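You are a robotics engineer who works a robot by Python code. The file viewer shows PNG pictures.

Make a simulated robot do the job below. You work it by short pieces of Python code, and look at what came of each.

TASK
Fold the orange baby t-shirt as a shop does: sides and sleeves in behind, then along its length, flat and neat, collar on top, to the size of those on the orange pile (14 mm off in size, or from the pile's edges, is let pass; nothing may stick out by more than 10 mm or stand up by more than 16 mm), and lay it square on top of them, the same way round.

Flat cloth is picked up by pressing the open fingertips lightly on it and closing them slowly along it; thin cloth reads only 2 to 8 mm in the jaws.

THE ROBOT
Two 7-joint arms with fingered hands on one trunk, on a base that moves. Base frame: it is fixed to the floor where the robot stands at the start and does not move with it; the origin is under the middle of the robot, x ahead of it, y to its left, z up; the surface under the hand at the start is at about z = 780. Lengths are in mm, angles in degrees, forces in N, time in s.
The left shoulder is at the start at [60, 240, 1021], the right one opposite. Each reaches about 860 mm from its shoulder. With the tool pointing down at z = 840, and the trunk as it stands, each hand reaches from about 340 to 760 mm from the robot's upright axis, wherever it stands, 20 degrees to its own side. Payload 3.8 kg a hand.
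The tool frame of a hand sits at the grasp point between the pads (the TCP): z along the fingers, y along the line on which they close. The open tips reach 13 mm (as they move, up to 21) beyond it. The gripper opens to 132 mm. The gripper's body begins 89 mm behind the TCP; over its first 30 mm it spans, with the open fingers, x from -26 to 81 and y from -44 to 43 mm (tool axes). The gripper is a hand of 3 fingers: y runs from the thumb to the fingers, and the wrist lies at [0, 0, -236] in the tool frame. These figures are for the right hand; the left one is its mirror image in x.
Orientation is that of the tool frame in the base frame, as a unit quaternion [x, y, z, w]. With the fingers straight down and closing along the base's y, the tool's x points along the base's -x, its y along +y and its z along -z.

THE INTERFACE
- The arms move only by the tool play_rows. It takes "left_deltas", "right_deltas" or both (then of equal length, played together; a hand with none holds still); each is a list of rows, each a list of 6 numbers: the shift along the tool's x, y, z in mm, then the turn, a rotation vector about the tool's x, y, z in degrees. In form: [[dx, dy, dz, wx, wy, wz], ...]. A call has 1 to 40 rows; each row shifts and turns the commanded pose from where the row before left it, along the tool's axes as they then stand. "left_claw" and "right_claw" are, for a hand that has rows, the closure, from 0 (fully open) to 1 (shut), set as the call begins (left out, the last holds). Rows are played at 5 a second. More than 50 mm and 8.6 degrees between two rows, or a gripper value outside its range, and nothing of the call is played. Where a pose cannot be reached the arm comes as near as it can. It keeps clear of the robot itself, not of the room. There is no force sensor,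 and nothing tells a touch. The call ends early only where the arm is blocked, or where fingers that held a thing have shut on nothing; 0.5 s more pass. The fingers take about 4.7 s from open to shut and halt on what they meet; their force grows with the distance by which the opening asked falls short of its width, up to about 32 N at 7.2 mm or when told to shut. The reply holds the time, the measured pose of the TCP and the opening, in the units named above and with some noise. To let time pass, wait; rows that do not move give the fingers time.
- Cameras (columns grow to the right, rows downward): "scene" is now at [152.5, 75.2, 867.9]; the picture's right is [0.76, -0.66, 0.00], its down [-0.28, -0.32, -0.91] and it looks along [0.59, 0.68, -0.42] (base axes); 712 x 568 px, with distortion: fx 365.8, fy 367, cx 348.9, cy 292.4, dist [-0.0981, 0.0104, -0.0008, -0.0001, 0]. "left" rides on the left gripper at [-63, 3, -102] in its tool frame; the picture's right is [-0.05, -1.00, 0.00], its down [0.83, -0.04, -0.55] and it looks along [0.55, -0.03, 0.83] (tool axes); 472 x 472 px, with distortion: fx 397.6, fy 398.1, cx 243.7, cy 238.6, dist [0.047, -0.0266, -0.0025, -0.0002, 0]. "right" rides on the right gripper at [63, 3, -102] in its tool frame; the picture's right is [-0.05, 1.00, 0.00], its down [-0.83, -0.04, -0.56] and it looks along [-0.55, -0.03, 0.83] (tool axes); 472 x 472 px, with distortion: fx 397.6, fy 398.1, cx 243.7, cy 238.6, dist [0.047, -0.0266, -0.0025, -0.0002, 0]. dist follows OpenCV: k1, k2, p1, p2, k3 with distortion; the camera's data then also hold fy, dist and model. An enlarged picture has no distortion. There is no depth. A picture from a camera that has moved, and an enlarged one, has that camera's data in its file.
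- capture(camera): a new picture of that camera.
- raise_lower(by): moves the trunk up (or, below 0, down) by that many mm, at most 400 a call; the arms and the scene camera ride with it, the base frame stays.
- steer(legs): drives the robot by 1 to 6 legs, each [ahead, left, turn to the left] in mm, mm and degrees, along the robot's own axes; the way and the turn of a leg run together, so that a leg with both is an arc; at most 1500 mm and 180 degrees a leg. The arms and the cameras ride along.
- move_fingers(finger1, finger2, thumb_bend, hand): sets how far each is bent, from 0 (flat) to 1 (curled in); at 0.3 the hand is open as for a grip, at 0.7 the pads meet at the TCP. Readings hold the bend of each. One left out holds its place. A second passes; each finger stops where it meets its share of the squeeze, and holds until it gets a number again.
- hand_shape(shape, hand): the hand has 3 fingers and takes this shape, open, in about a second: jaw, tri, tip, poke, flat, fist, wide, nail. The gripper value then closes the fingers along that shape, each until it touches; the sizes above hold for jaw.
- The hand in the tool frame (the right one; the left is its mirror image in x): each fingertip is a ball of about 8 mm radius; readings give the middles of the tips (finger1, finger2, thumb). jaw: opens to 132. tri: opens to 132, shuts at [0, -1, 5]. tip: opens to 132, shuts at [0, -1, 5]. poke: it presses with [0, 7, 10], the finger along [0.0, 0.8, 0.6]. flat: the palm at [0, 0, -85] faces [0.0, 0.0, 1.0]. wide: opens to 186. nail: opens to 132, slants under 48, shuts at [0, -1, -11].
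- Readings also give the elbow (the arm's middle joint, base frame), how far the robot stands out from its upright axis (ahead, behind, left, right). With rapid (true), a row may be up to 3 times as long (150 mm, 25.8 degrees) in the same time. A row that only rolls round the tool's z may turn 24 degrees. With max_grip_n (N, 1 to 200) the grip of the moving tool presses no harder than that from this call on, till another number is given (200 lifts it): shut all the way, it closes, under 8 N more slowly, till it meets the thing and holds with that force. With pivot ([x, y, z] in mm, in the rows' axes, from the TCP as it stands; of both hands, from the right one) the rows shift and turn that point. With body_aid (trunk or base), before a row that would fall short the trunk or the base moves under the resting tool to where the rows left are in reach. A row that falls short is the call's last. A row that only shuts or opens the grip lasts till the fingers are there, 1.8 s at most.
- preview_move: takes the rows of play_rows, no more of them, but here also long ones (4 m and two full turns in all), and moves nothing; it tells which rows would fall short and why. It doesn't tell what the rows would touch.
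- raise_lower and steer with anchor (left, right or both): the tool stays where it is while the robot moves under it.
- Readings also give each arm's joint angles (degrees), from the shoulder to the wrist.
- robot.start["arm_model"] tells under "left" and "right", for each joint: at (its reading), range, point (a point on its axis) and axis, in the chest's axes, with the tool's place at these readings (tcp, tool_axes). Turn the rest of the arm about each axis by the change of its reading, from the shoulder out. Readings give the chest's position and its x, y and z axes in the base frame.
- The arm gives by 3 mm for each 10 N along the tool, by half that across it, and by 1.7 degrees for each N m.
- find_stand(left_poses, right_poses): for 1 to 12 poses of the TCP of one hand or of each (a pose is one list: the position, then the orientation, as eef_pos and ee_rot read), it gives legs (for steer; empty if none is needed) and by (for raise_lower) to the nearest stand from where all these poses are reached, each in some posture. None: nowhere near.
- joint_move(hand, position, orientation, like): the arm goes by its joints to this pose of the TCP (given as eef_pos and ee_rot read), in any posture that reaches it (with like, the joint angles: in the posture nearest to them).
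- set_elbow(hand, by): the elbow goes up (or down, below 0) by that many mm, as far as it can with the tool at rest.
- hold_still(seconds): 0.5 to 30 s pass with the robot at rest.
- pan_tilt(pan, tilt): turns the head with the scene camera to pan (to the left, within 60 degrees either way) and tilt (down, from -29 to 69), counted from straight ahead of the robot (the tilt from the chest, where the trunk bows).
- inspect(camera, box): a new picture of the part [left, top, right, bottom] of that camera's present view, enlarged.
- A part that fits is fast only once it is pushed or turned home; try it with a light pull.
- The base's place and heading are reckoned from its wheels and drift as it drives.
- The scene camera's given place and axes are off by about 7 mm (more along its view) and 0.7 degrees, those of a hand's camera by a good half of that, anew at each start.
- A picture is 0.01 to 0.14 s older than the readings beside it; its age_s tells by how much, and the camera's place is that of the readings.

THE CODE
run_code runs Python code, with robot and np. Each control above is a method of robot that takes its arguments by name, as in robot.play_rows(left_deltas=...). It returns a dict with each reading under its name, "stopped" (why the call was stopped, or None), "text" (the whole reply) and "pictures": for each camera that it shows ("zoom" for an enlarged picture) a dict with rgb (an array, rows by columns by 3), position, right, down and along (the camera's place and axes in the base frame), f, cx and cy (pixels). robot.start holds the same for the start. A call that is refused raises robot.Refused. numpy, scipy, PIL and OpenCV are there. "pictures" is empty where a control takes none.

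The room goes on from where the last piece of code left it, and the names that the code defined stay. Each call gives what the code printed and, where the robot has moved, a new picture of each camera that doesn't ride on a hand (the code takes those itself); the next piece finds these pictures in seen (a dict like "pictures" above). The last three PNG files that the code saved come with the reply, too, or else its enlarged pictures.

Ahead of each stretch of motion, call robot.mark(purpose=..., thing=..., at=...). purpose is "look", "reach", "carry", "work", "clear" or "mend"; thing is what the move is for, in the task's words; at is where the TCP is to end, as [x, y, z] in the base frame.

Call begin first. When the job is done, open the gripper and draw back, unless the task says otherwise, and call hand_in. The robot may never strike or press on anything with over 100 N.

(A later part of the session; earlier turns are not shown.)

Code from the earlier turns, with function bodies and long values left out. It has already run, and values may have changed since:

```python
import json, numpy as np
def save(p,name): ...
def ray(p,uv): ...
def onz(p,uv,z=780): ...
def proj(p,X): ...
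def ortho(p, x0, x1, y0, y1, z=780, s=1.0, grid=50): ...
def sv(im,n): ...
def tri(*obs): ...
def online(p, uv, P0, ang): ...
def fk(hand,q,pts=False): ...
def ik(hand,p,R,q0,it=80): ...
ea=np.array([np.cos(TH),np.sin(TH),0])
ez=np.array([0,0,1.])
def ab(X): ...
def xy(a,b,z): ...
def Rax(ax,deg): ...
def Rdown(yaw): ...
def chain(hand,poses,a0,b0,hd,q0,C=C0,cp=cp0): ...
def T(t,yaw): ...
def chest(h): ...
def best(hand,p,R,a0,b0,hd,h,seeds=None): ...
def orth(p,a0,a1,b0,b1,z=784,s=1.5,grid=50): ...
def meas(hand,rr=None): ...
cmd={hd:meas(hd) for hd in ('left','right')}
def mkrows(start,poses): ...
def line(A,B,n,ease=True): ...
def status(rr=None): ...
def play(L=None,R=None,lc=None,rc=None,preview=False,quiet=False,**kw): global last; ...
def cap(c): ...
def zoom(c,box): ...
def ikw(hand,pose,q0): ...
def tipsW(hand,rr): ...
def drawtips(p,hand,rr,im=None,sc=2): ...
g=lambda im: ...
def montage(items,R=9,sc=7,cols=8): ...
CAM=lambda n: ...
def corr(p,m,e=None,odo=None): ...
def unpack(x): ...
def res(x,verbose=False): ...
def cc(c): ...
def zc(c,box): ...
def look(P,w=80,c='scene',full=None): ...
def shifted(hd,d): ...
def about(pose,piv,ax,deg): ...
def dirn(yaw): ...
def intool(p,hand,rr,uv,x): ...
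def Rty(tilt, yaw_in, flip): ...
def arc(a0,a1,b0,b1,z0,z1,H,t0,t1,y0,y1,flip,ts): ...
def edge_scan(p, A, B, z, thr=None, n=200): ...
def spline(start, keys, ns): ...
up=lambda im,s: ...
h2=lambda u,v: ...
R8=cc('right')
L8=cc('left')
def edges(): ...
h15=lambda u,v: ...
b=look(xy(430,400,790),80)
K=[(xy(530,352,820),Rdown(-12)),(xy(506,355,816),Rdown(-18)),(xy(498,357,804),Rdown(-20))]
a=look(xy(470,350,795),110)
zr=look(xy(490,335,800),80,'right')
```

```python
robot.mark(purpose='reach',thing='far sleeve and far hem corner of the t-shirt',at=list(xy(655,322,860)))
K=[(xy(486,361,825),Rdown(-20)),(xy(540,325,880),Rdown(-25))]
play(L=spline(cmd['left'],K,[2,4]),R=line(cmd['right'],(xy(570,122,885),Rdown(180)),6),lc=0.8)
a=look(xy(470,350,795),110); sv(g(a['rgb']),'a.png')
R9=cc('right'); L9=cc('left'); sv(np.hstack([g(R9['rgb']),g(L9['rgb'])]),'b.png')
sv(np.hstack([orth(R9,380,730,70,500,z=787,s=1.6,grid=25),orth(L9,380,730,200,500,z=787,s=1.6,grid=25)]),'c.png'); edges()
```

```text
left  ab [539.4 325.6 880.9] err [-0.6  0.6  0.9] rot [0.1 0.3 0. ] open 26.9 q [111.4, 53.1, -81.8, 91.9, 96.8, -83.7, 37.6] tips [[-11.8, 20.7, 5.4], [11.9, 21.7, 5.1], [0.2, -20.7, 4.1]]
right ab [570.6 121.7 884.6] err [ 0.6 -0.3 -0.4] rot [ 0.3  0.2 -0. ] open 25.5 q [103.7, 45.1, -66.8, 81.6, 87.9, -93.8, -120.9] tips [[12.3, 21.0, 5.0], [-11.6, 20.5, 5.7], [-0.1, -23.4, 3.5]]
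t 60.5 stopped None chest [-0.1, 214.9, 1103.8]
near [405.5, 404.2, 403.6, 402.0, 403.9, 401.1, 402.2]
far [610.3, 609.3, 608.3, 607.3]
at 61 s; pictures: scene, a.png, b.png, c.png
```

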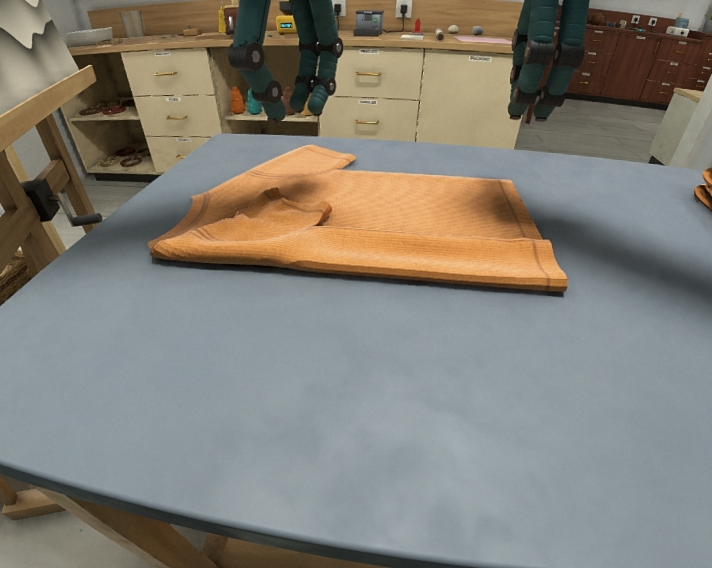

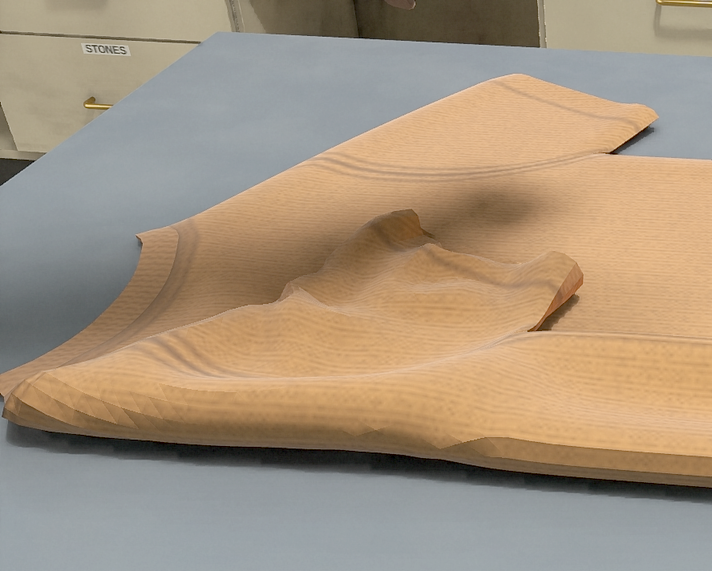

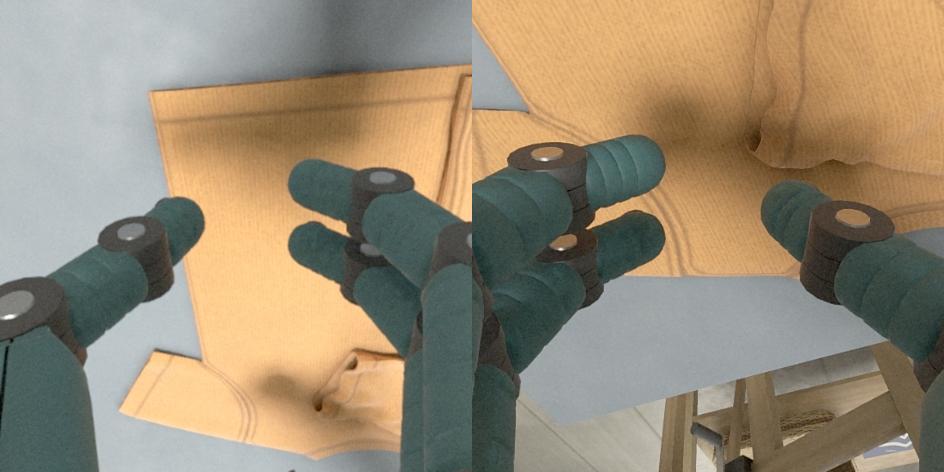

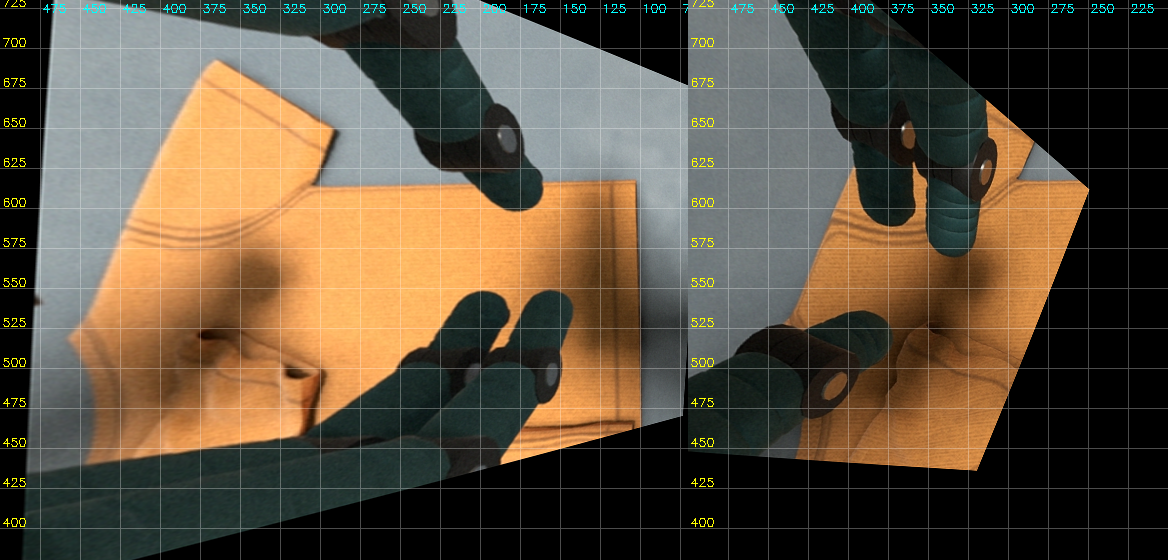

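```python
gL=(xy(664,322,830),Rdown(-32)); gR=(xy(608,124,830),Rdown(180))
LL=line(cmd['left'],gL,8); RR_=line(cmd['right'],gR,8)
o=play(L=LL+line(gL,(xy(664,322,795),Rdown(-32)),2),R=RR_+line(gR,(xy(608,124,795),Rdown(180)),2),preview=True)
if 'every row is in reach' in o['text']:
    play(L=LL,R=RR_,lc=0.875,rc=0.875)
    R9=cc('right'); L9=cc('left'); sv(np.hstack([g(R9['rgb']),g(L9['rgb'])]),'b.png')
    sv(np.hstack([orth(R9,560,730,70,240,z=787,s=3,grid=10),orth(L9,560,730,250,420,z=787,s=3,grid=10)]),'c.png')
```

```text
every row is in reach
left fingertips at the last pose, as now bent (base frame): [[612.0, 414.0, 790.0], [622.0, 436.0, 790.0], [577.0, 441.0, 791.0]]
right fingertips at the last pose, as now bent (base frame): [[559.0, 212.0, 790.0], [555.0, 236.0, 789.0], [600.0, 232.0, 791.0]]
left  ab [663.5 322.8 830.5] err [-0.5  0.8  0.5] rot [ 0.1  0.3 -0.2] open 16.7 q [108.4, 31.7, -80.8, 43.9, 94.4, -83.8, 2.7] tips [[-11.0, 15.1, 4.4], [11.5, 15.6, 5.3], [0.2, -17.3, 4.2]]
right ab [608.2 124.3 830. ] err [0.2 0.3 0. ] rot [-0.1  0.3 -0. ] open 16.7 q [101.1, 38.3, -69.0, 67.9, 83.8, -89.2, -129.0] tips [[11.9, 16.9, 4.8], [-11.7, 15.6, 5.3], [0.2, -16.8, 3.7]]
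t 62.6 stopped None chest [-0.2, 215.0, 1103.8]
at 63 s; pictures: scene, b.png, c.png
```

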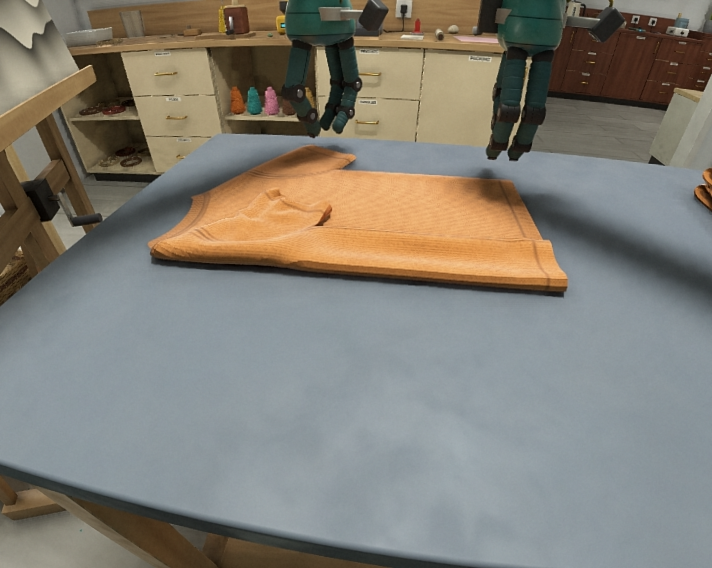

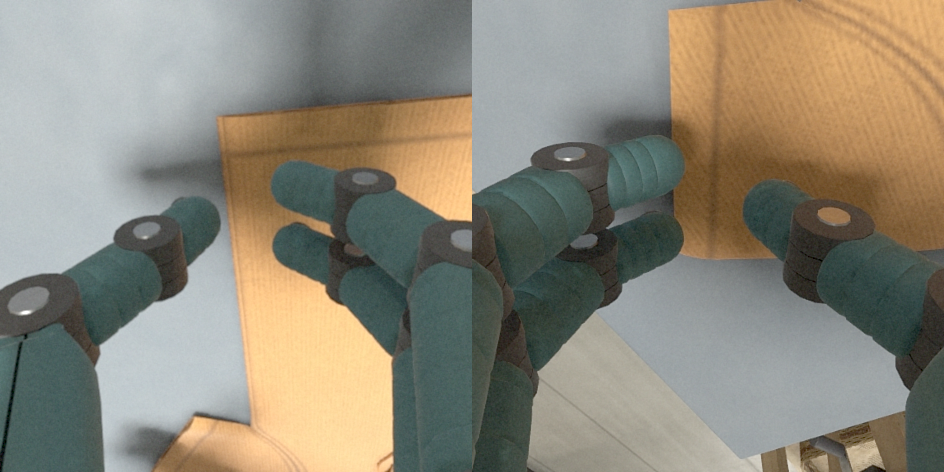

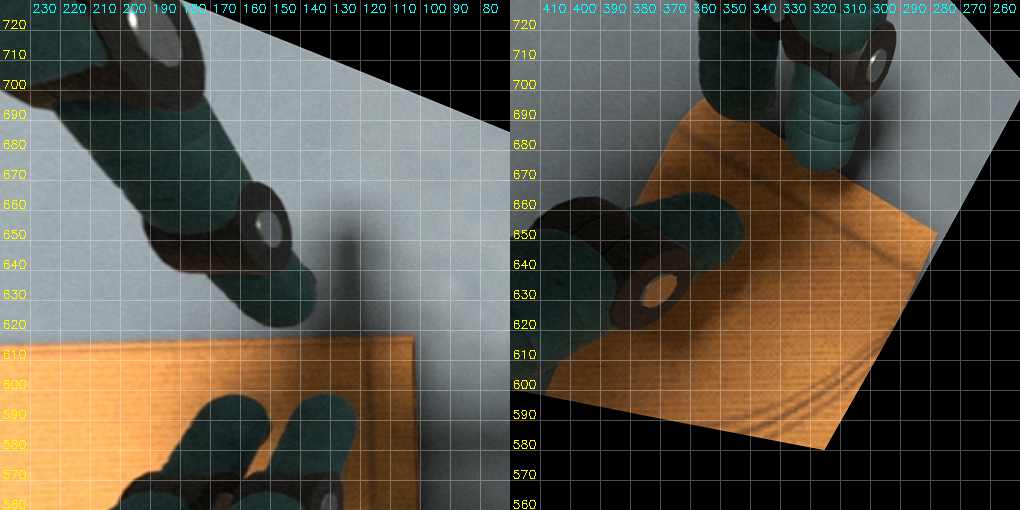

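```python
gL=(xy(672.3,326,802),Rty(2,-30,False)); gR=(xy(609.5,124,802),Rty(3,0,True))
gL2=(gL[0]-ez*6,gL[1]); gR2=(gR[0]-ez*7,gR[1])
play(L=line(cmd['left'],gL,4)+line(gL,gL2,3),R=line(cmd['right'],gR,4)+line(gR,gR2,3))
a=look(xy(610,124,795),45); b=look(xy(670,330,795),45); sv(np.hstack([g(a['rgb']),g(b['rgb'])]),'a.png')
R9=cc('right'); L9=cc('left'); sv(np.hstack([g(R9['rgb']),g(L9['rgb'])]),'b.png')
```

```text
left  ab [672.2 326.3 800.7] err [-0.1  0.3  4.7] rot [-0.2 -0.1  0.1] open 17.3 q [106.6, 24.3, -80.6, 29.1, 93.8, -83.6, -3.1] tips [[-12.4, 14.8, 4.5], [11.5, 15.3, 5.2], [0.6, -18.4, 3.6]]
right ab [609.  123.4 795.7] err [-0.5 -0.6  0.7] rot [-0.1 -0.1 -0. ] open 16.7 q [99.5, 35.2, -71.1, 61.4, 84.9, -87.2, -132.7] tips [[11.9, 16.9, 4.8], [-11.7, 15.6, 5.3], [0.2, -16.8, 3.7]]
t 64.6 stopped None chest [-1.3, 214.8, 1104.6]
at 65 s; pictures: scene, a.png, b.png
```

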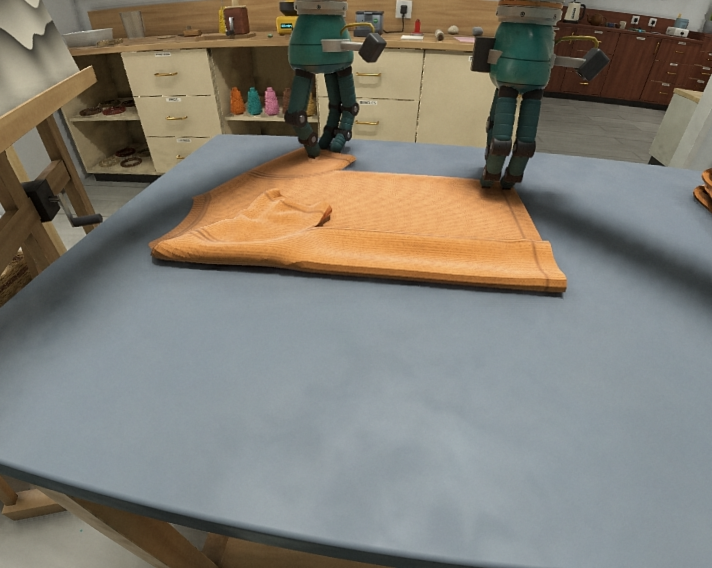

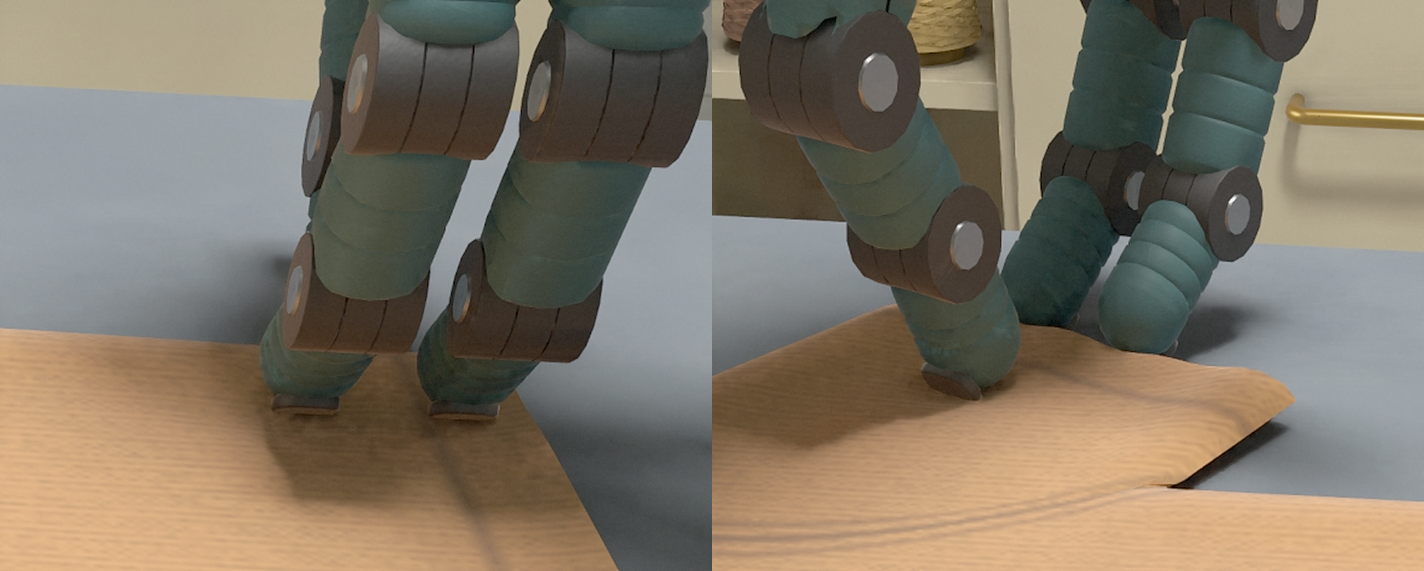

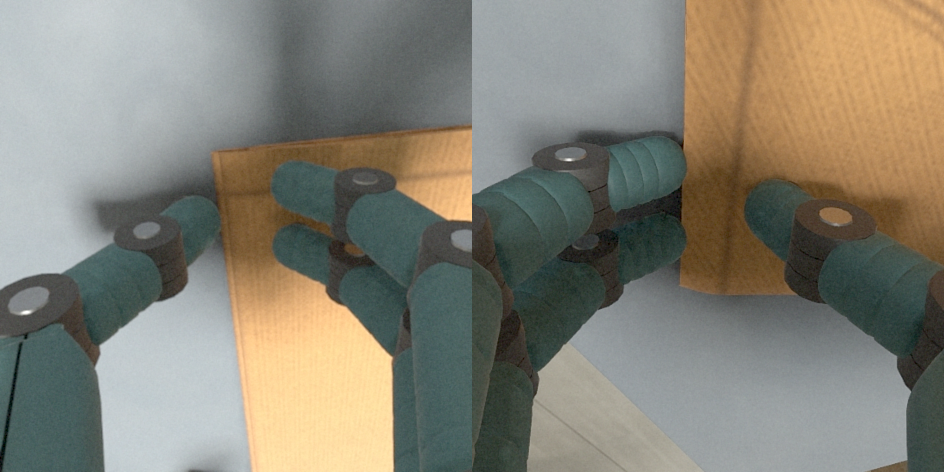

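```python
nL=-dirn(-30); nR=-ea
play(L=[shifted('left',ez*1.7)],R=[shifted('right',-ez*1.7)],quiet=True)
Ls=[shifted('left',nL*11*min(1,i/4)) for i in range(1,8)]
Rs=[shifted('right',nR*11*min(1,i/4)) for i in range(1,8)]
play(L=Ls,R=Rs,lc=1,rc=1)
a=look(xy(600,124,795),45); b=look(xy(660,330,795),45); sv(np.hstack([g(a['rgb']),g(b['rgb'])]),'a.png')
R9=cc('right'); L9=cc('left'); sv(np.hstack([g(R9['rgb']),g(L9['rgb'])]),'b.png'); edges()
```

```text
left  ab [661.7 331.8 801. ] err [-1.1  0.3  3.3] rot [-0.2  0.1  0.1] open 0.0 q [105.7, 29.3, -80.5, 38.9, 93.4, -83.4, 1.8] tips [[-12.1, 4.0, 5.1], [12.3, 3.6, 4.6], [0.0, -5.2, 3.7]]
right ab [598.6 124.6 795.3] err [0.1 0.6 2. ] rot [ 0.  -0.2 -0. ] open 0.0 q [98.8, 36.7, -71.0, 65.5, 84.7, -87.2, -130.2] tips [[12.2, 2.7, 3.8], [-12.2, 0.7, 3.4], [0.0, -2.6, 3.1]]
t 67.1 stopped None chest [-1.3, 214.9, 1104.4]
near [410.2, 407.5, 406.9, 406.6, 409.4, 407.2, 410.2]
far [627.2, 619.7, 617.1, 616.8]
at 68 s; pictures: scene, a.png, b.png
```

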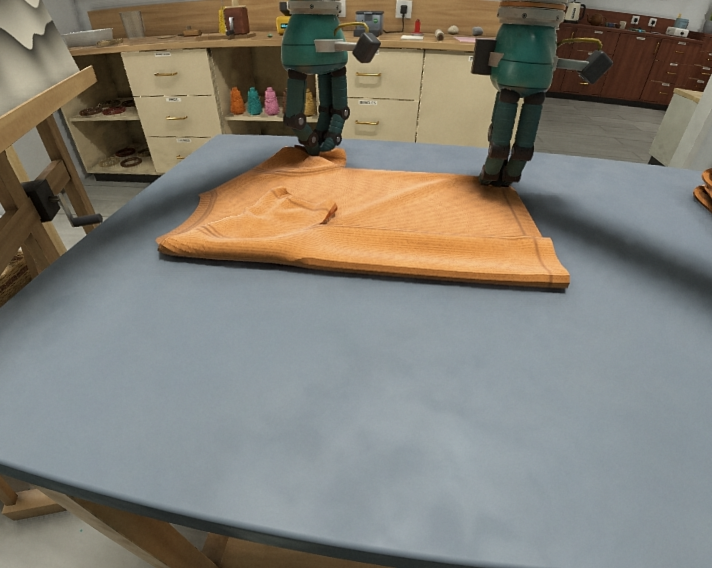

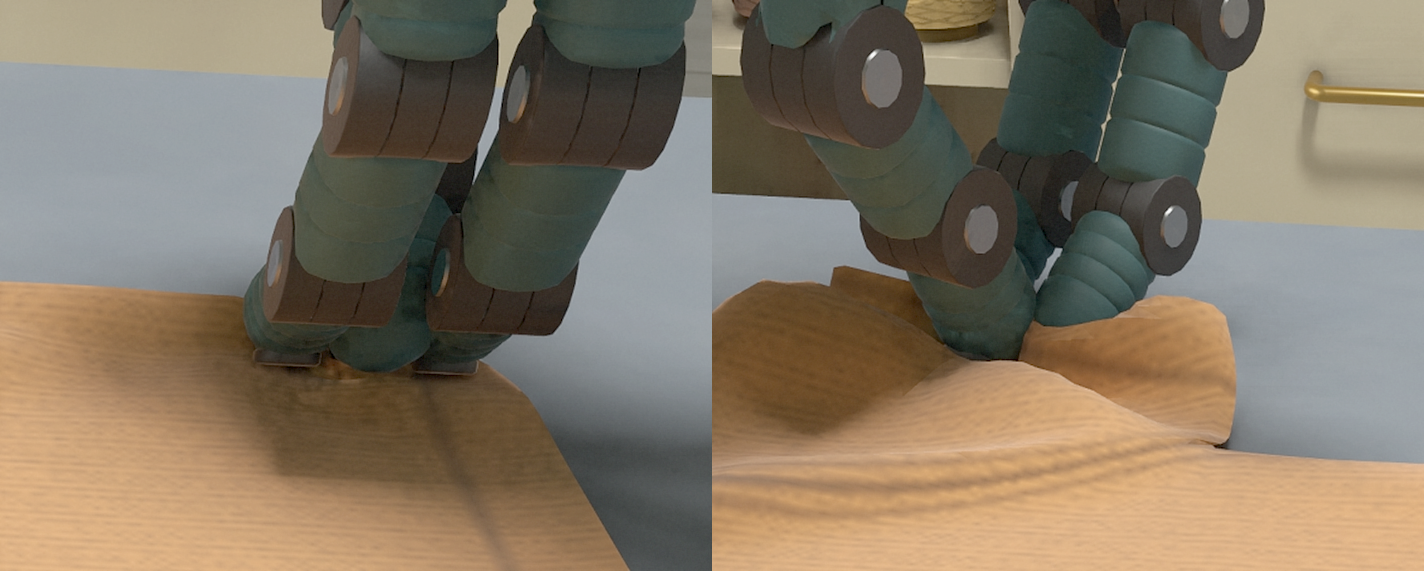

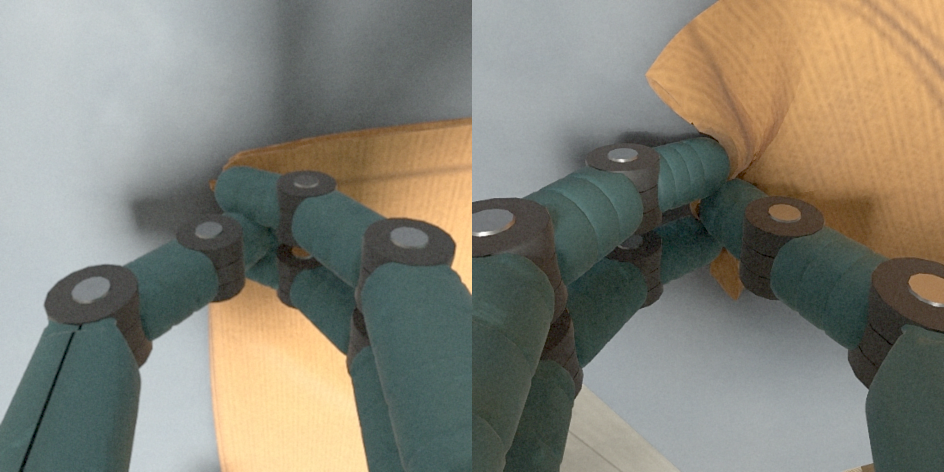

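```python
robot.mark(purpose='work',thing='fold the far side and sleeve of the t-shirt in',at=list(xy(520,124,806)))
play(L=line(cmd['left'],(xy(657,332,820),Rty(-3,-27,False)),3),R=line(cmd['right'],(xy(596,124,810),Rty(-3,0,True)),3))
a=look(xy(600,124,800),45); b=look(xy(655,330,810),45); sv(np.hstack([g(a['rgb']),g(b['rgb'])]),'a.png')
R9=cc('right'); L9=cc('left'); sv(np.hstack([g(R9['rgb']),g(L9['rgb'])]),'b.png')
```

```text
left  ab [657.1 332.4 820.8] err [0.1 0.4 0.8] rot [-0.1  0.2  0.1] open 0.0 q [106.7, 37.9, -82.2, 55.0, 93.9, -78.5, 12.7] tips [[-12.1, 4.0, 5.1], [12.3, 3.6, 4.6], [0.0, -5.2, 3.7]]
right ab [596.6 123.2 810.7] err [ 0.6 -0.8  0.7] rot [-0.1 -0.1 -0.1] open 0.0 q [98.8, 41.0, -70.9, 75.8, 80.8, -85.0, -123.7] tips [[12.2, -2.5, 1.8], [-11.8, -4.3, 2.7], [-0.5, 4.2, -0.4]]
t 68.6 stopped None chest [-0.7, 215.0, 1104.6]
at 69 s; pictures: scene, a.png, b.png
```

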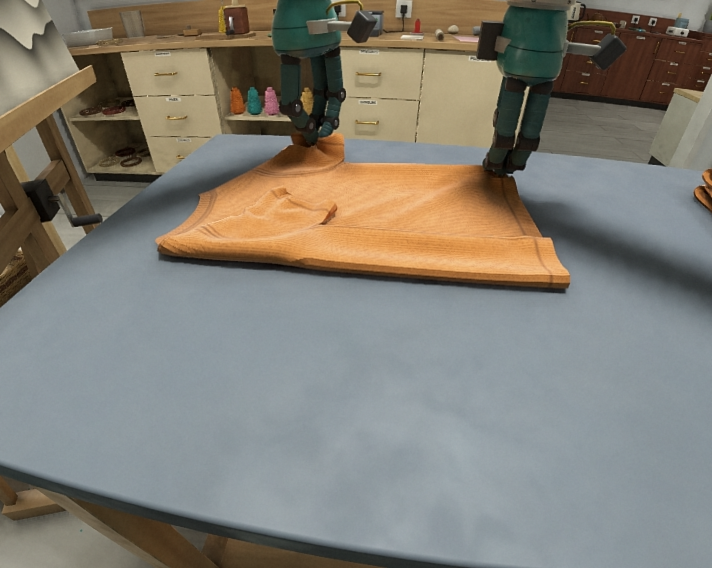

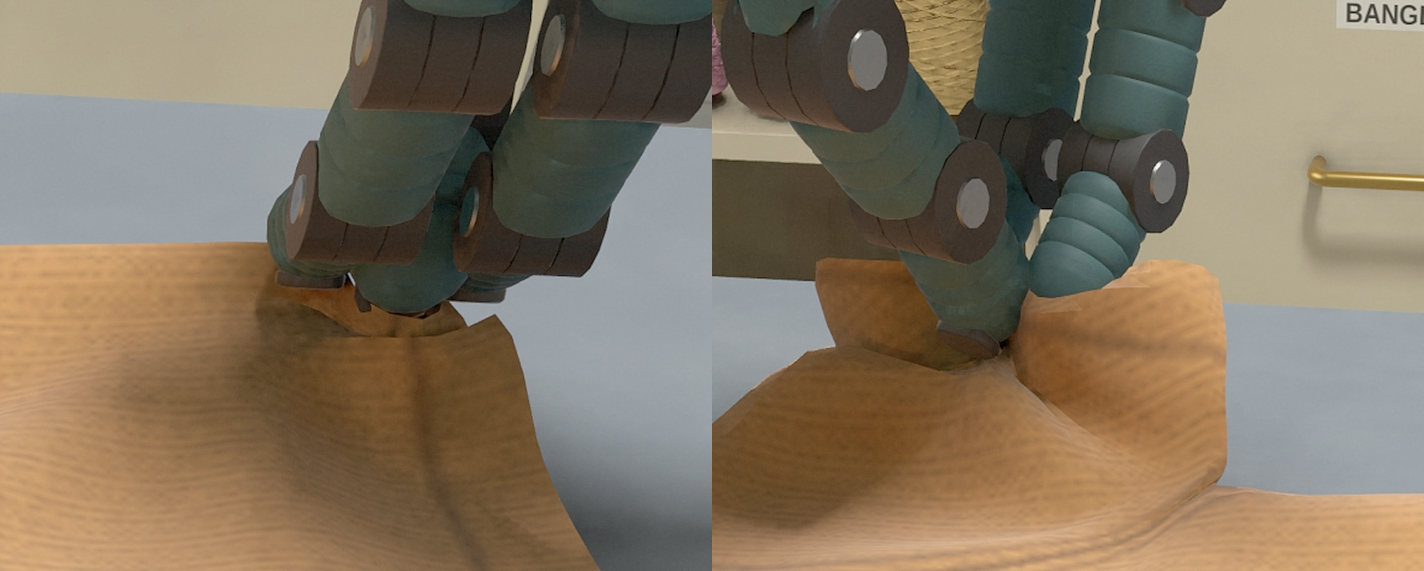

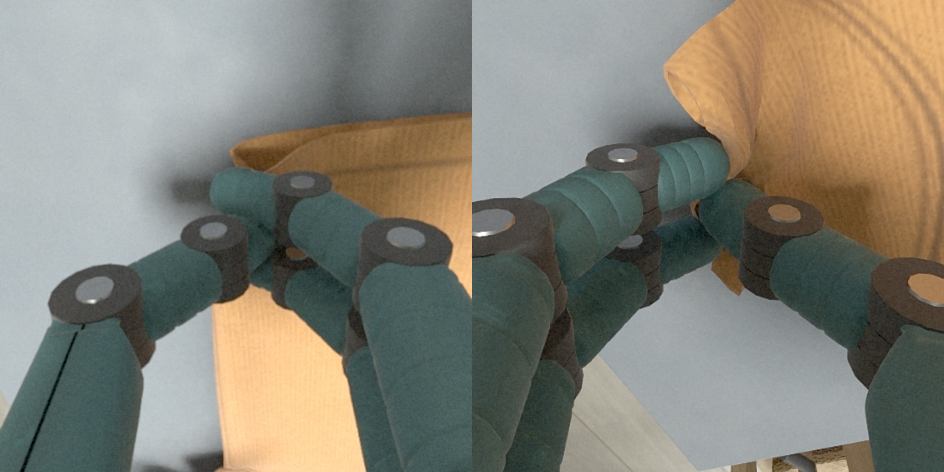

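```python
def Rt2(tilt,tyaw,yaw): return Rax(np.cross(ez,dirn(tyaw)),tilt)@Rdown(yaw)
KL=[(xy(622,331,856),Rt2(-12,-10,-16)),(xy(567,330,872),Rt2(-23,0,-4)),(xy(517,330,860),Rt2(-34,5,8)),(xy(482,330,836),Rt2(-43,8,16)),(xy(464,330,816),Rt2(-48,8,20))]
KR=[(xy(583,124,825),Rty(-12,0,True)),(xy(563,124,832),Rty(-22,0,True)),(xy(543,124,827),Rty(-32,0,True)),(xy(529,124,818),Rty(-40,0,True)),(xy(520,124,810),Rty(-45,0,True))]
FL=spline(cmd['left'],KL,[4,4,4,4,3]); FR=spline(cmd['right'],KR,[4,4,4,4,3])
o=play(L=FL,R=FR,preview=True)
play(L=FL[:8],R=FR[:8])
a=look(xy(560,124,815),55); b=look(xy(560,330,840),90); sv(np.hstack([g(a['rgb']),g(b['rgb'])]),'a.png')
R9=cc('right'); L9=cc('left'); sv(np.hstack([g(R9['rgb']),g(L9['rgb'])]),'b.png'); edges()
```

```text
every row is in reach
left fingertips at the last pose, as now bent (base frame): [[410.0, 398.0, 818.0], [400.0, 419.0, 814.0], [399.0, 405.0, 810.0]]
right fingertips at the last pose, as now bent (base frame): [[497.0, 201.0, 811.0], [493.0, 225.0, 812.0], [488.0, 212.0, 808.0]]
left  ab [566.7 330.7 873.4] err [-0.3  0.7  1.4] rot [-0.4 -0.  -0.1] open 0.0 q [109.6, 58.6, -84.5, 108.9, 70.6, -73.0, 75.1] tips [[-12.1, 4.0, 5.1], [12.3, 3.6, 4.6], [0.4, -3.4, 4.7]]
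right ab [563.6 123.6 832.2] err [ 0.6 -0.4  0.2] rot [ 0.1 -0.  -0.1] open 0.0 q [96.6, 50.6, -72.6, 105.6, 61.6, -81.2, -101.2] tips [[12.1, -4.8, 1.6], [-11.4, -5.2, 0.9], [0.2, 1.0, -1.5]]
t 70.8 stopped None chest [-0.7, 215.1, 1104.5]
near [410.8, 408.0, 406.9, 406.6, 409.4, 407.7, 409.9]
far [650.0, 650.0, 650.0, 650.0]
at 71 s; pictures: scene, a.png, b.png
```

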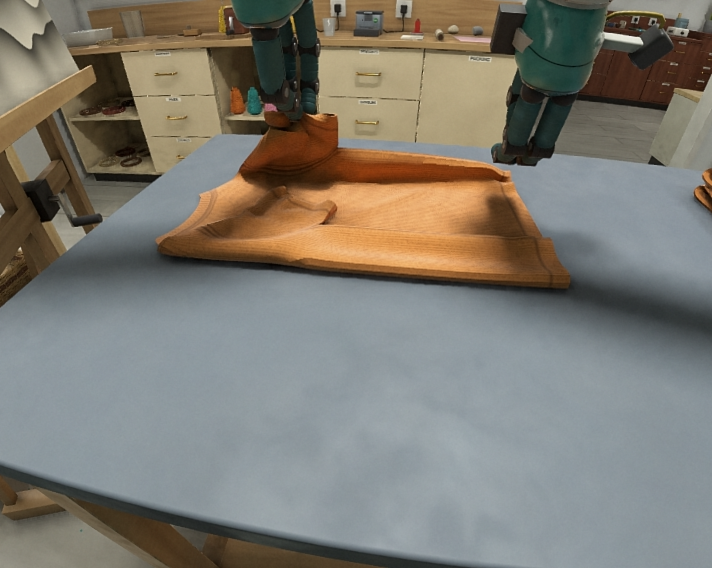

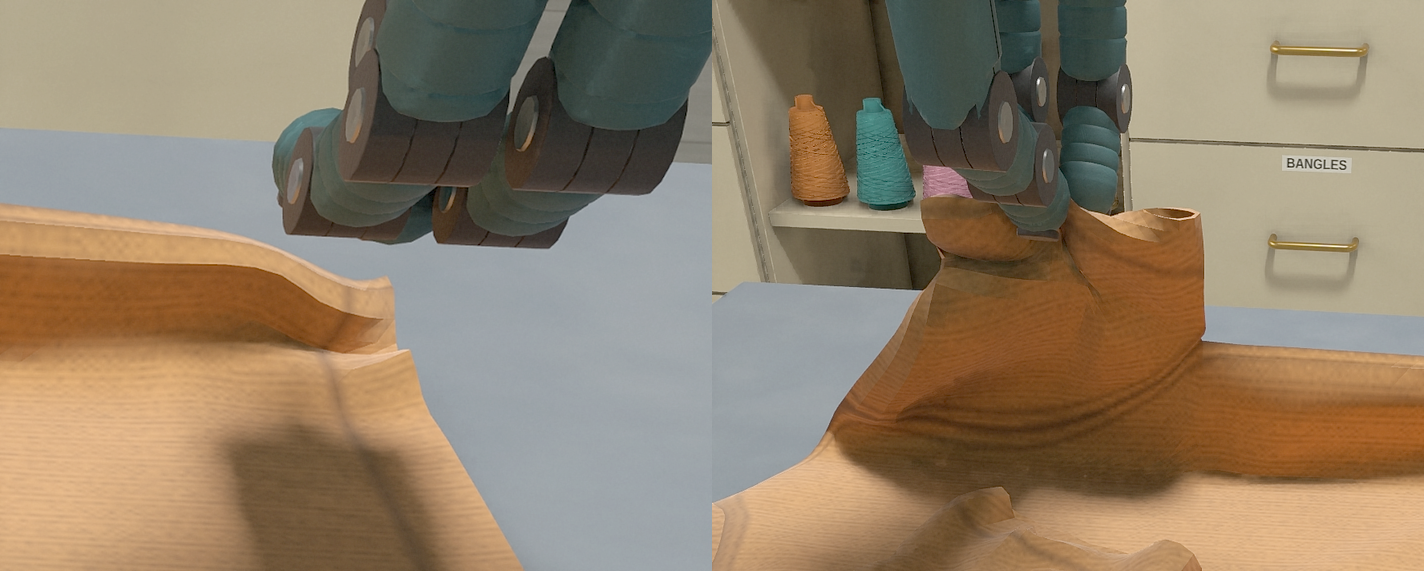

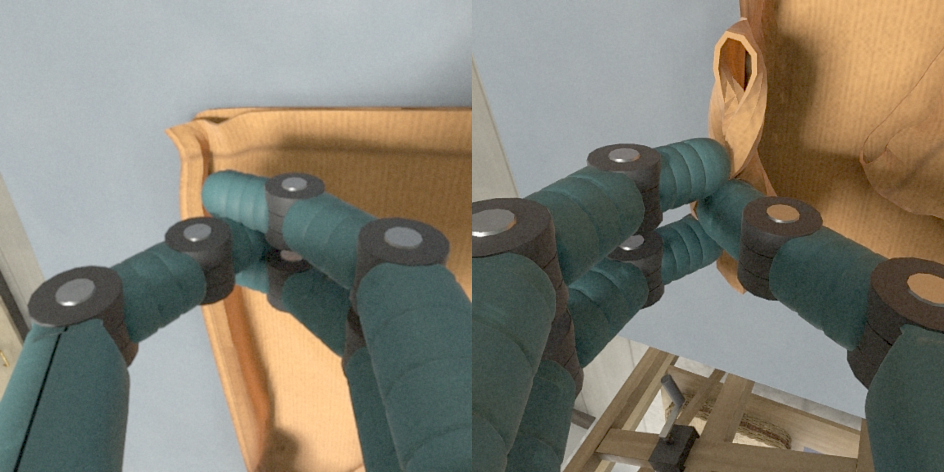

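```python
print('corner',ab(tri((R9,(167,130)),(a,(388,278)))[0]),tri((R9,(167,130)),(a,(388,278)))[1])
def curve_tri(p1,c1,p2,c2):
    # intersect rays of c1 with polyline c2's viewing surface
    c2=np.array(c2,float); t=np.linspace(0,len(c2)-1,200); c2=np.stack([np.interp(t,np.arange(len(c2)),c2[:,i]) for i in (0,1)],1)
    out=[]
    for uv in c1:
        b=min((tri((p1,uv),(p2,q)) for q in c2),key=lambda t:t[1][0]); out.append(np.r_[ab(b[0]),b[1][0]])
    return np.array(out)
print(curve_tri(a,[(335,272),(290,250),(240,236),(120,220),(5,206)],R9,[(167,130),(181,155),(180,200),(192,250),(205,310),(225,390),(245,470)]))
print('inner lip',curve_tri(a,[(335,305),(255,266),(120,258),(5,254)],R9,[(195,125),(205,160),(203,200),(212,260),(222,310),(240,390),(262,470)]))
zr=zc('right',[120,70,320,270]); sv(up(g(zr['rgb']),1.5),'a.png')
```

```text
corner [607.6 105.5 801.4] [1.6, 1.6]
[[604.9 114.6 801.9   0. ]
 [603.1 124.1 806.2   0. ]
 [604.  133.3 807.8   0.1]
 [599.5 156.4 811.4   0.1]
 [596.8 177.7 813.7   0. ]]
inner lip [[595.5 115.5 799.3   0. ]
 [594.1 131.6 806.1   0.1]
 [593.3 156.  806.7   0.1]
 [592.3 176.7 806.6   0. ]]
at 71 s; pictures: a.png
```

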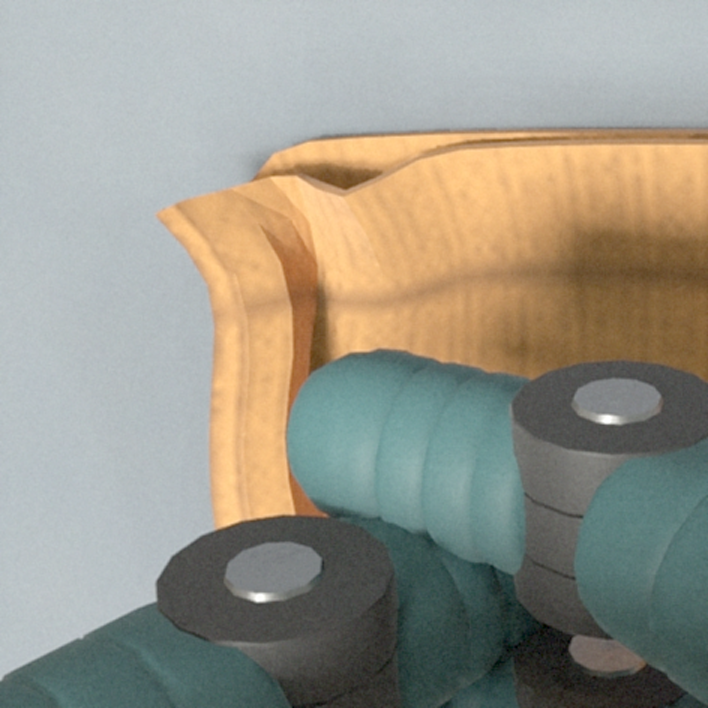

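```python
robot.mark(purpose='mend',thing='far hem corner of the t-shirt',at=list(xy(598,126,800)))
K=[(xy(588,125,834),Rty(-8,0,True)),(xy(598,126,822),Rty(-1,0,True)),(xy(598,126,800),Rty(0,0,True))]
play(R=spline(cmd['right'],K,[5,3,4]),rc=0.8)
a=look(xy(598,124,800),45); R9=cc('right'); sv(np.hstack([g(a['rgb'])[:472],g(R9['rgb'])]),'a.png')
```

```text
left  ab [567.  330.5 872.3] err [-0.   0.5  0.3] rot [-0.4  0.1 -0.2] open 0.0 q [109.4, 58.5, -84.5, 108.6, 70.7, -72.9, 74.9] tips [[-12.1, 4.0, 5.1], [12.3, 3.6, 4.6], [0.4, -3.4, 4.7]]
right ab [598.1 126.5 800.3] err [0.1 0.5 0.3] rot [ 0.   0.2 -0. ] open 27.5 q [99.0, 38.4, -71.6, 70.0, 83.4, -85.6, -127.2] tips [[12.5, 21.7, 5.1], [-12.2, 20.8, 5.4], [-0.7, -22.7, 4.0]]
t 74.1 stopped None chest [-0.7, 215.2, 1104.9]
at 74 s; pictures: scene, a.png
```

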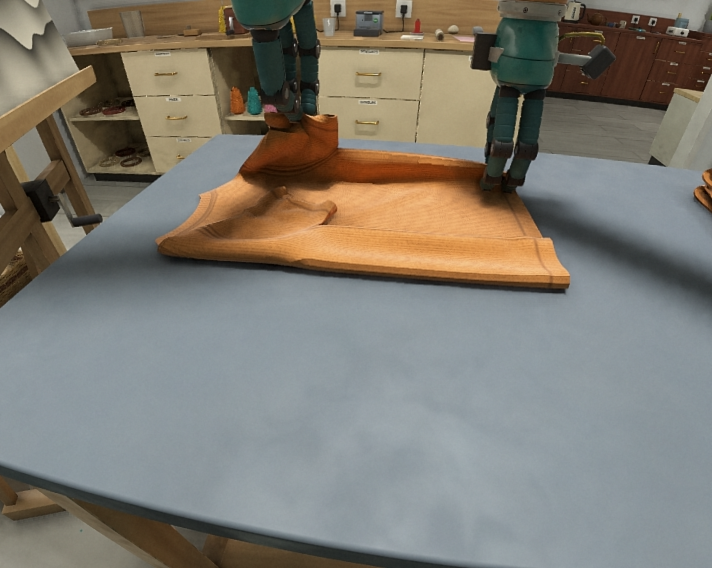

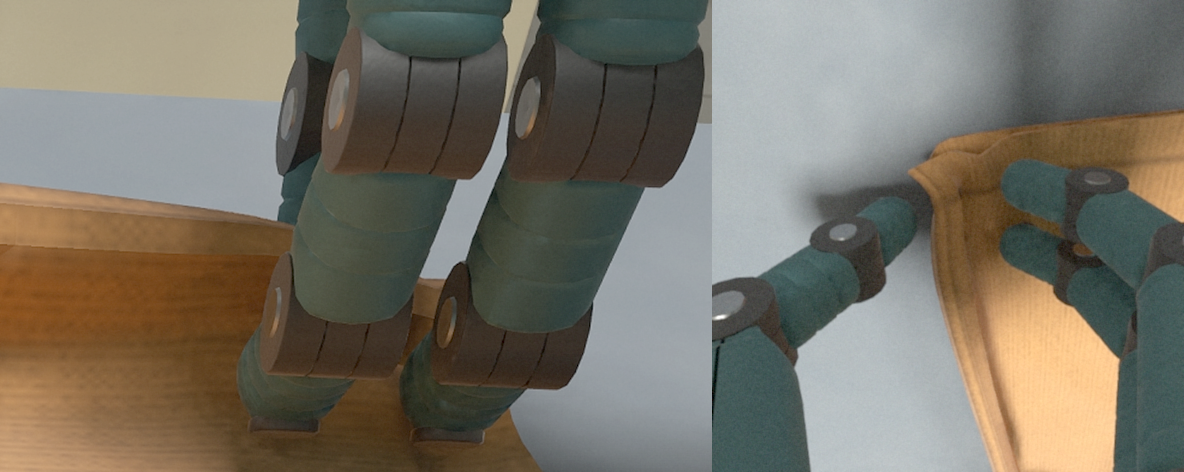

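```python
Rs=[shifted('right',(-ea*8-ez*2)*min(1,i/3)) for i in range(1,8)]
play(R=Rs,rc=1)
robot.mark(purpose='work',thing='fold the far side and sleeve of the t-shirt in',at=list(xy(525,126,806)))
play(R=spline(cmd['right'],[(xy(582,126,813),Rty(-10,0,True)),(xy(565,126,822),Rty(-22,0,True))],[3,3]))
a=look(xy(570,124,810),55); R9=cc('right'); sv(np.hstack([g(a['rgb'])[:472],g(R9['rgb'])]),'a.png')
```

```text
left  ab [566.8 330.4 872.3] err [-0.2  0.4  0.3] rot [-0.4  0.1 -0.2] open 0.0 q [109.4, 58.5, -84.5, 108.6, 70.7, -72.9, 74.9] tips [[-12.1, 4.0, 5.1], [12.3, 3.6, 4.6], [0.4, -3.4, 4.7]]
right ab [590.2 125.7 798.8] err [ 0.2 -0.3  0.8] rot [-0.1  0.2 -0. ] open 0.0 q [98.4, 39.4, -71.6, 72.7, 83.1, -85.5, -125.6] tips [[12.8, 6.4, 6.6], [-12.2, 6.1, 7.8], [0.0, -7.5, 6.1]]
t 76.0 stopped None chest [-0.9, 215.1, 1104.9]
left  ab [566.8 330.4 872.1] err [-0.2  0.4  0.1] rot [-0.4  0.1 -0.2] open 0.0 q [109.4, 58.5, -84.5, 108.7, 70.7, -72.9, 74.9] tips [[-12.1, 4.0, 5.1], [12.3, 3.6, 4.6], [0.4, -3.4, 4.7]]
right ab [565.  125.6 822.4] err [-0.  -0.4  0.4] rot [ 0.1  0.4 -0.1] open 0.0 q [97.2, 50.0, -74.8, 104.4, 61.7, -79.5, -100.9] tips [[12.4, 5.3, 6.5], [-11.5, 5.6, 5.8], [-0.2, -4.6, 4.9]]
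t 77.9 stopped None chest [-0.7, 215.1, 1104.7]
at 78 s; pictures: scene, a.png
```

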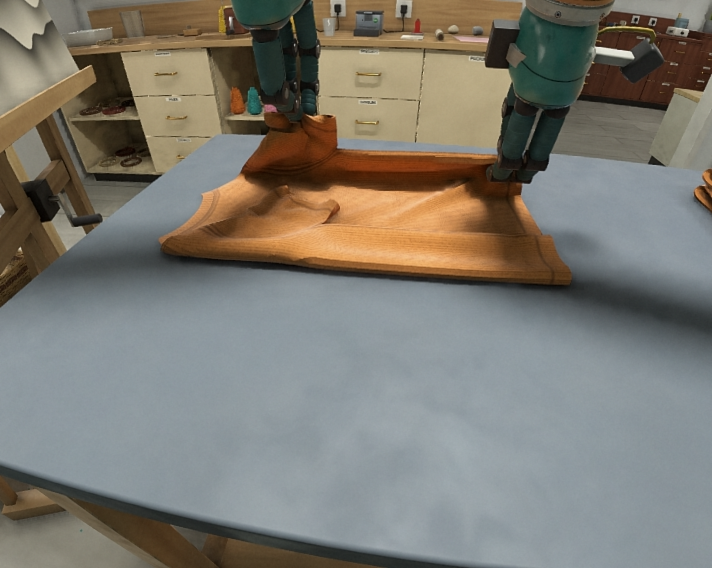

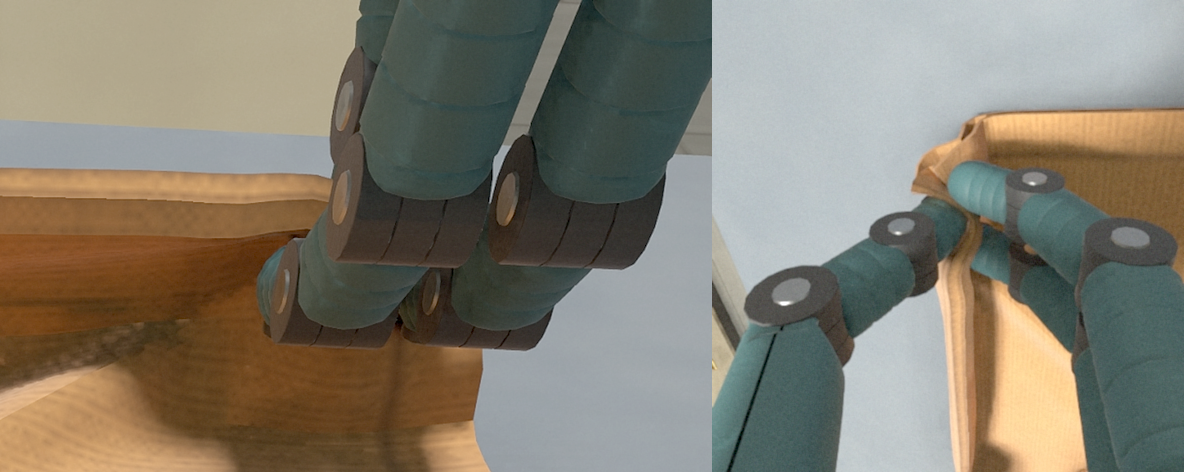

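```python
edges()
KL=[(xy(525,330,862),Rt2(-33,5,8)),(xy(492,330,842),Rt2(-42,8,15)),(xy(478,330,828),Rt2(-46,8,18))]
KR=[(xy(552,126,820),Rty(-31,0,True)),(xy(543,126,815),Rty(-39,0,True)),(xy(539,126,812),Rty(-43,0,True))]
play(L=spline(cmd['left'],KL,[4,4,2]),R=spline(cmd['right'],KR,[4,4,2]))
a=look(xy(500,260,800),200); sv(g(a['rgb']),'a.png')
R9=cc('right'); L9=cc('left'); sv(np.hstack([g(R9['rgb']),g(L9['rgb'])]),'b.png'); edges()
sv(np.hstack([orth(L9,380,640,230,480,z=791,s=2,grid=20),orth(R9,380,640,70,460,z=791,s=2,grid=20)]),'c.png')
```

```text
near [414.6, 411.6, 409.7, 408.3, 411.3, 409.1, 412.4]
far [650.0, 650.0, 650.0, 650.0]
left  ab [477.8 330.6 828.3] err [-0.2  0.6  0.3] rot [0. 0. 0.] open 0.0 q [99.9, 51.3, -94.4, 135.0, 29.2, -97.0, 129.9] tips [[-12.1, 4.0, 5.1], [12.1, 3.1, 5.0], [0.4, -3.4, 4.7]]
right ab [539.4 126.2 811.6] err [ 0.4  0.2 -0.4] rot [ 0.1  0.1 -0.2] open 0.0 q [91.2, 50.5, -81.8, 121.8, 29.2, -85.1, -80.8] tips [[12.4, 5.3, 6.5], [-11.5, 5.6, 5.8], [-0.2, -4.6, 4.9]]
t 80.5 stopped None chest [-0.9, 215.1, 1105.1]
near [413.8, 411.6, 409.4, 408.6, 410.2, 408.6, 411.9]
far [619.0, 598.5, 585.8, 585.2]
at 81 s; pictures: scene, a.png, b.png, c.png
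```

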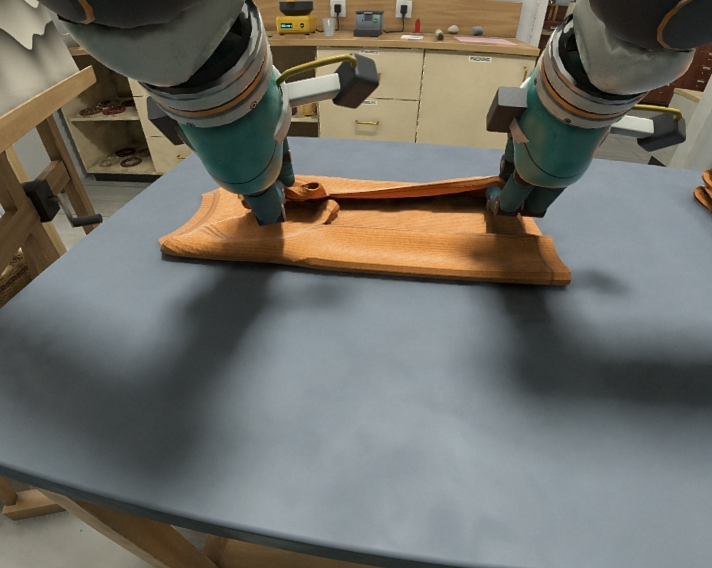

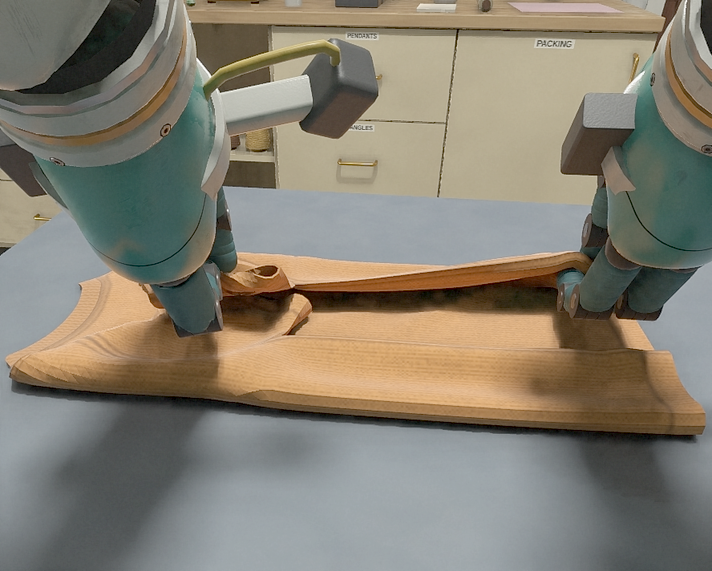

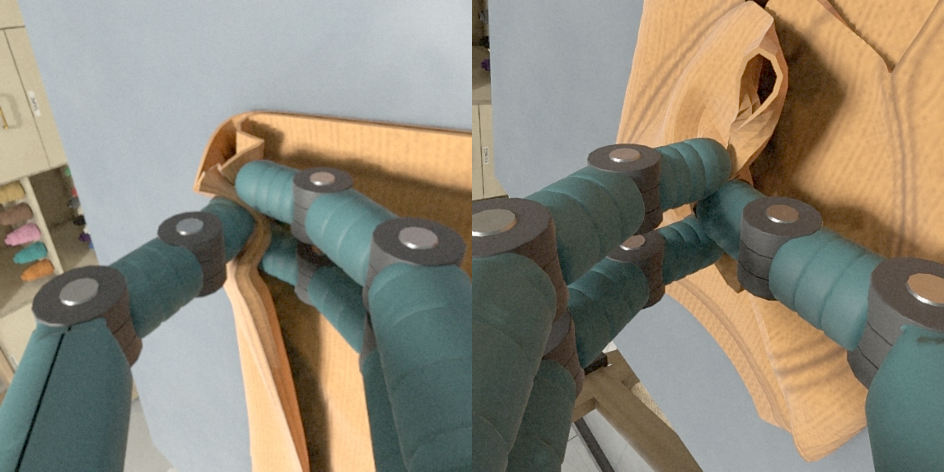

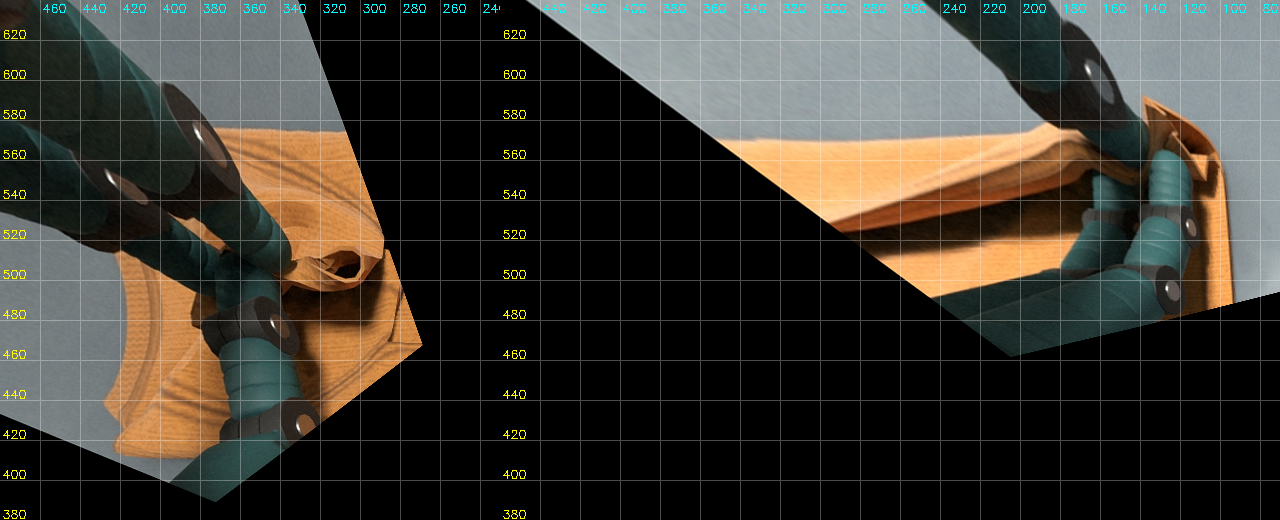

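```python
KL=[(xy(467,329,822),Rt2(-48,8,20)),(xy(460,328,816),Rt2(-49,8,20))]
KR=[(xy(533,125,809),Rty(-45,0,True)),(xy(528,124,806),Rty(-46,0,True))]
play(L=spline(cmd['left'],KL,[3,2]),R=spline(cmd['right'],KR,[3,2]))
a=look(xy(500,260,800),200); sv(g(a['rgb']),'a.png')
R9=cc('right'); L9=cc('left'); sv(np.hstack([g(R9['rgb']),g(L9['rgb'])]),'b.png'); edges()
sv(np.hstack([orth(L9,380,640,230,480,z=791,s=2,grid=20),orth(R9,380,640,70,460,z=791,s=2,grid=20)]),'c.png')
```

```text
left  ab [460.2 328.8 816.2] err [0.2 0.8 0.2] rot [ 0.1  0.1 -0.2] open 0.0 q [96.7, 48.2, -96.7, 136.8, 22.7, -102.6, 134.6] tips [[-12.1, 4.0, 5.1], [12.1, 3.1, 5.0], [0.4, -3.4, 4.7]]
right ab [528.1 123.8 805.7] err [ 0.1 -0.2 -0.3] rot [ 0.   0.1 -0.3] open 0.0 q [89.4, 50.1, -83.7, 124.4, 23.3, -87.6, -77.9] tips [[12.4, 5.3, 6.5], [-11.5, 5.6, 5.8], [-0.2, -4.6, 4.9]]
t 82.0 stopped None chest [-0.9, 215.0, 1105.1]
near [413.5, 411.6, 409.4, 408.3, 410.5, 408.6, 411.9]
far [588.1, 579.6, 570.2, 568.9]
at 82 s; pictures: scene, a.png, b.png, c.png
```

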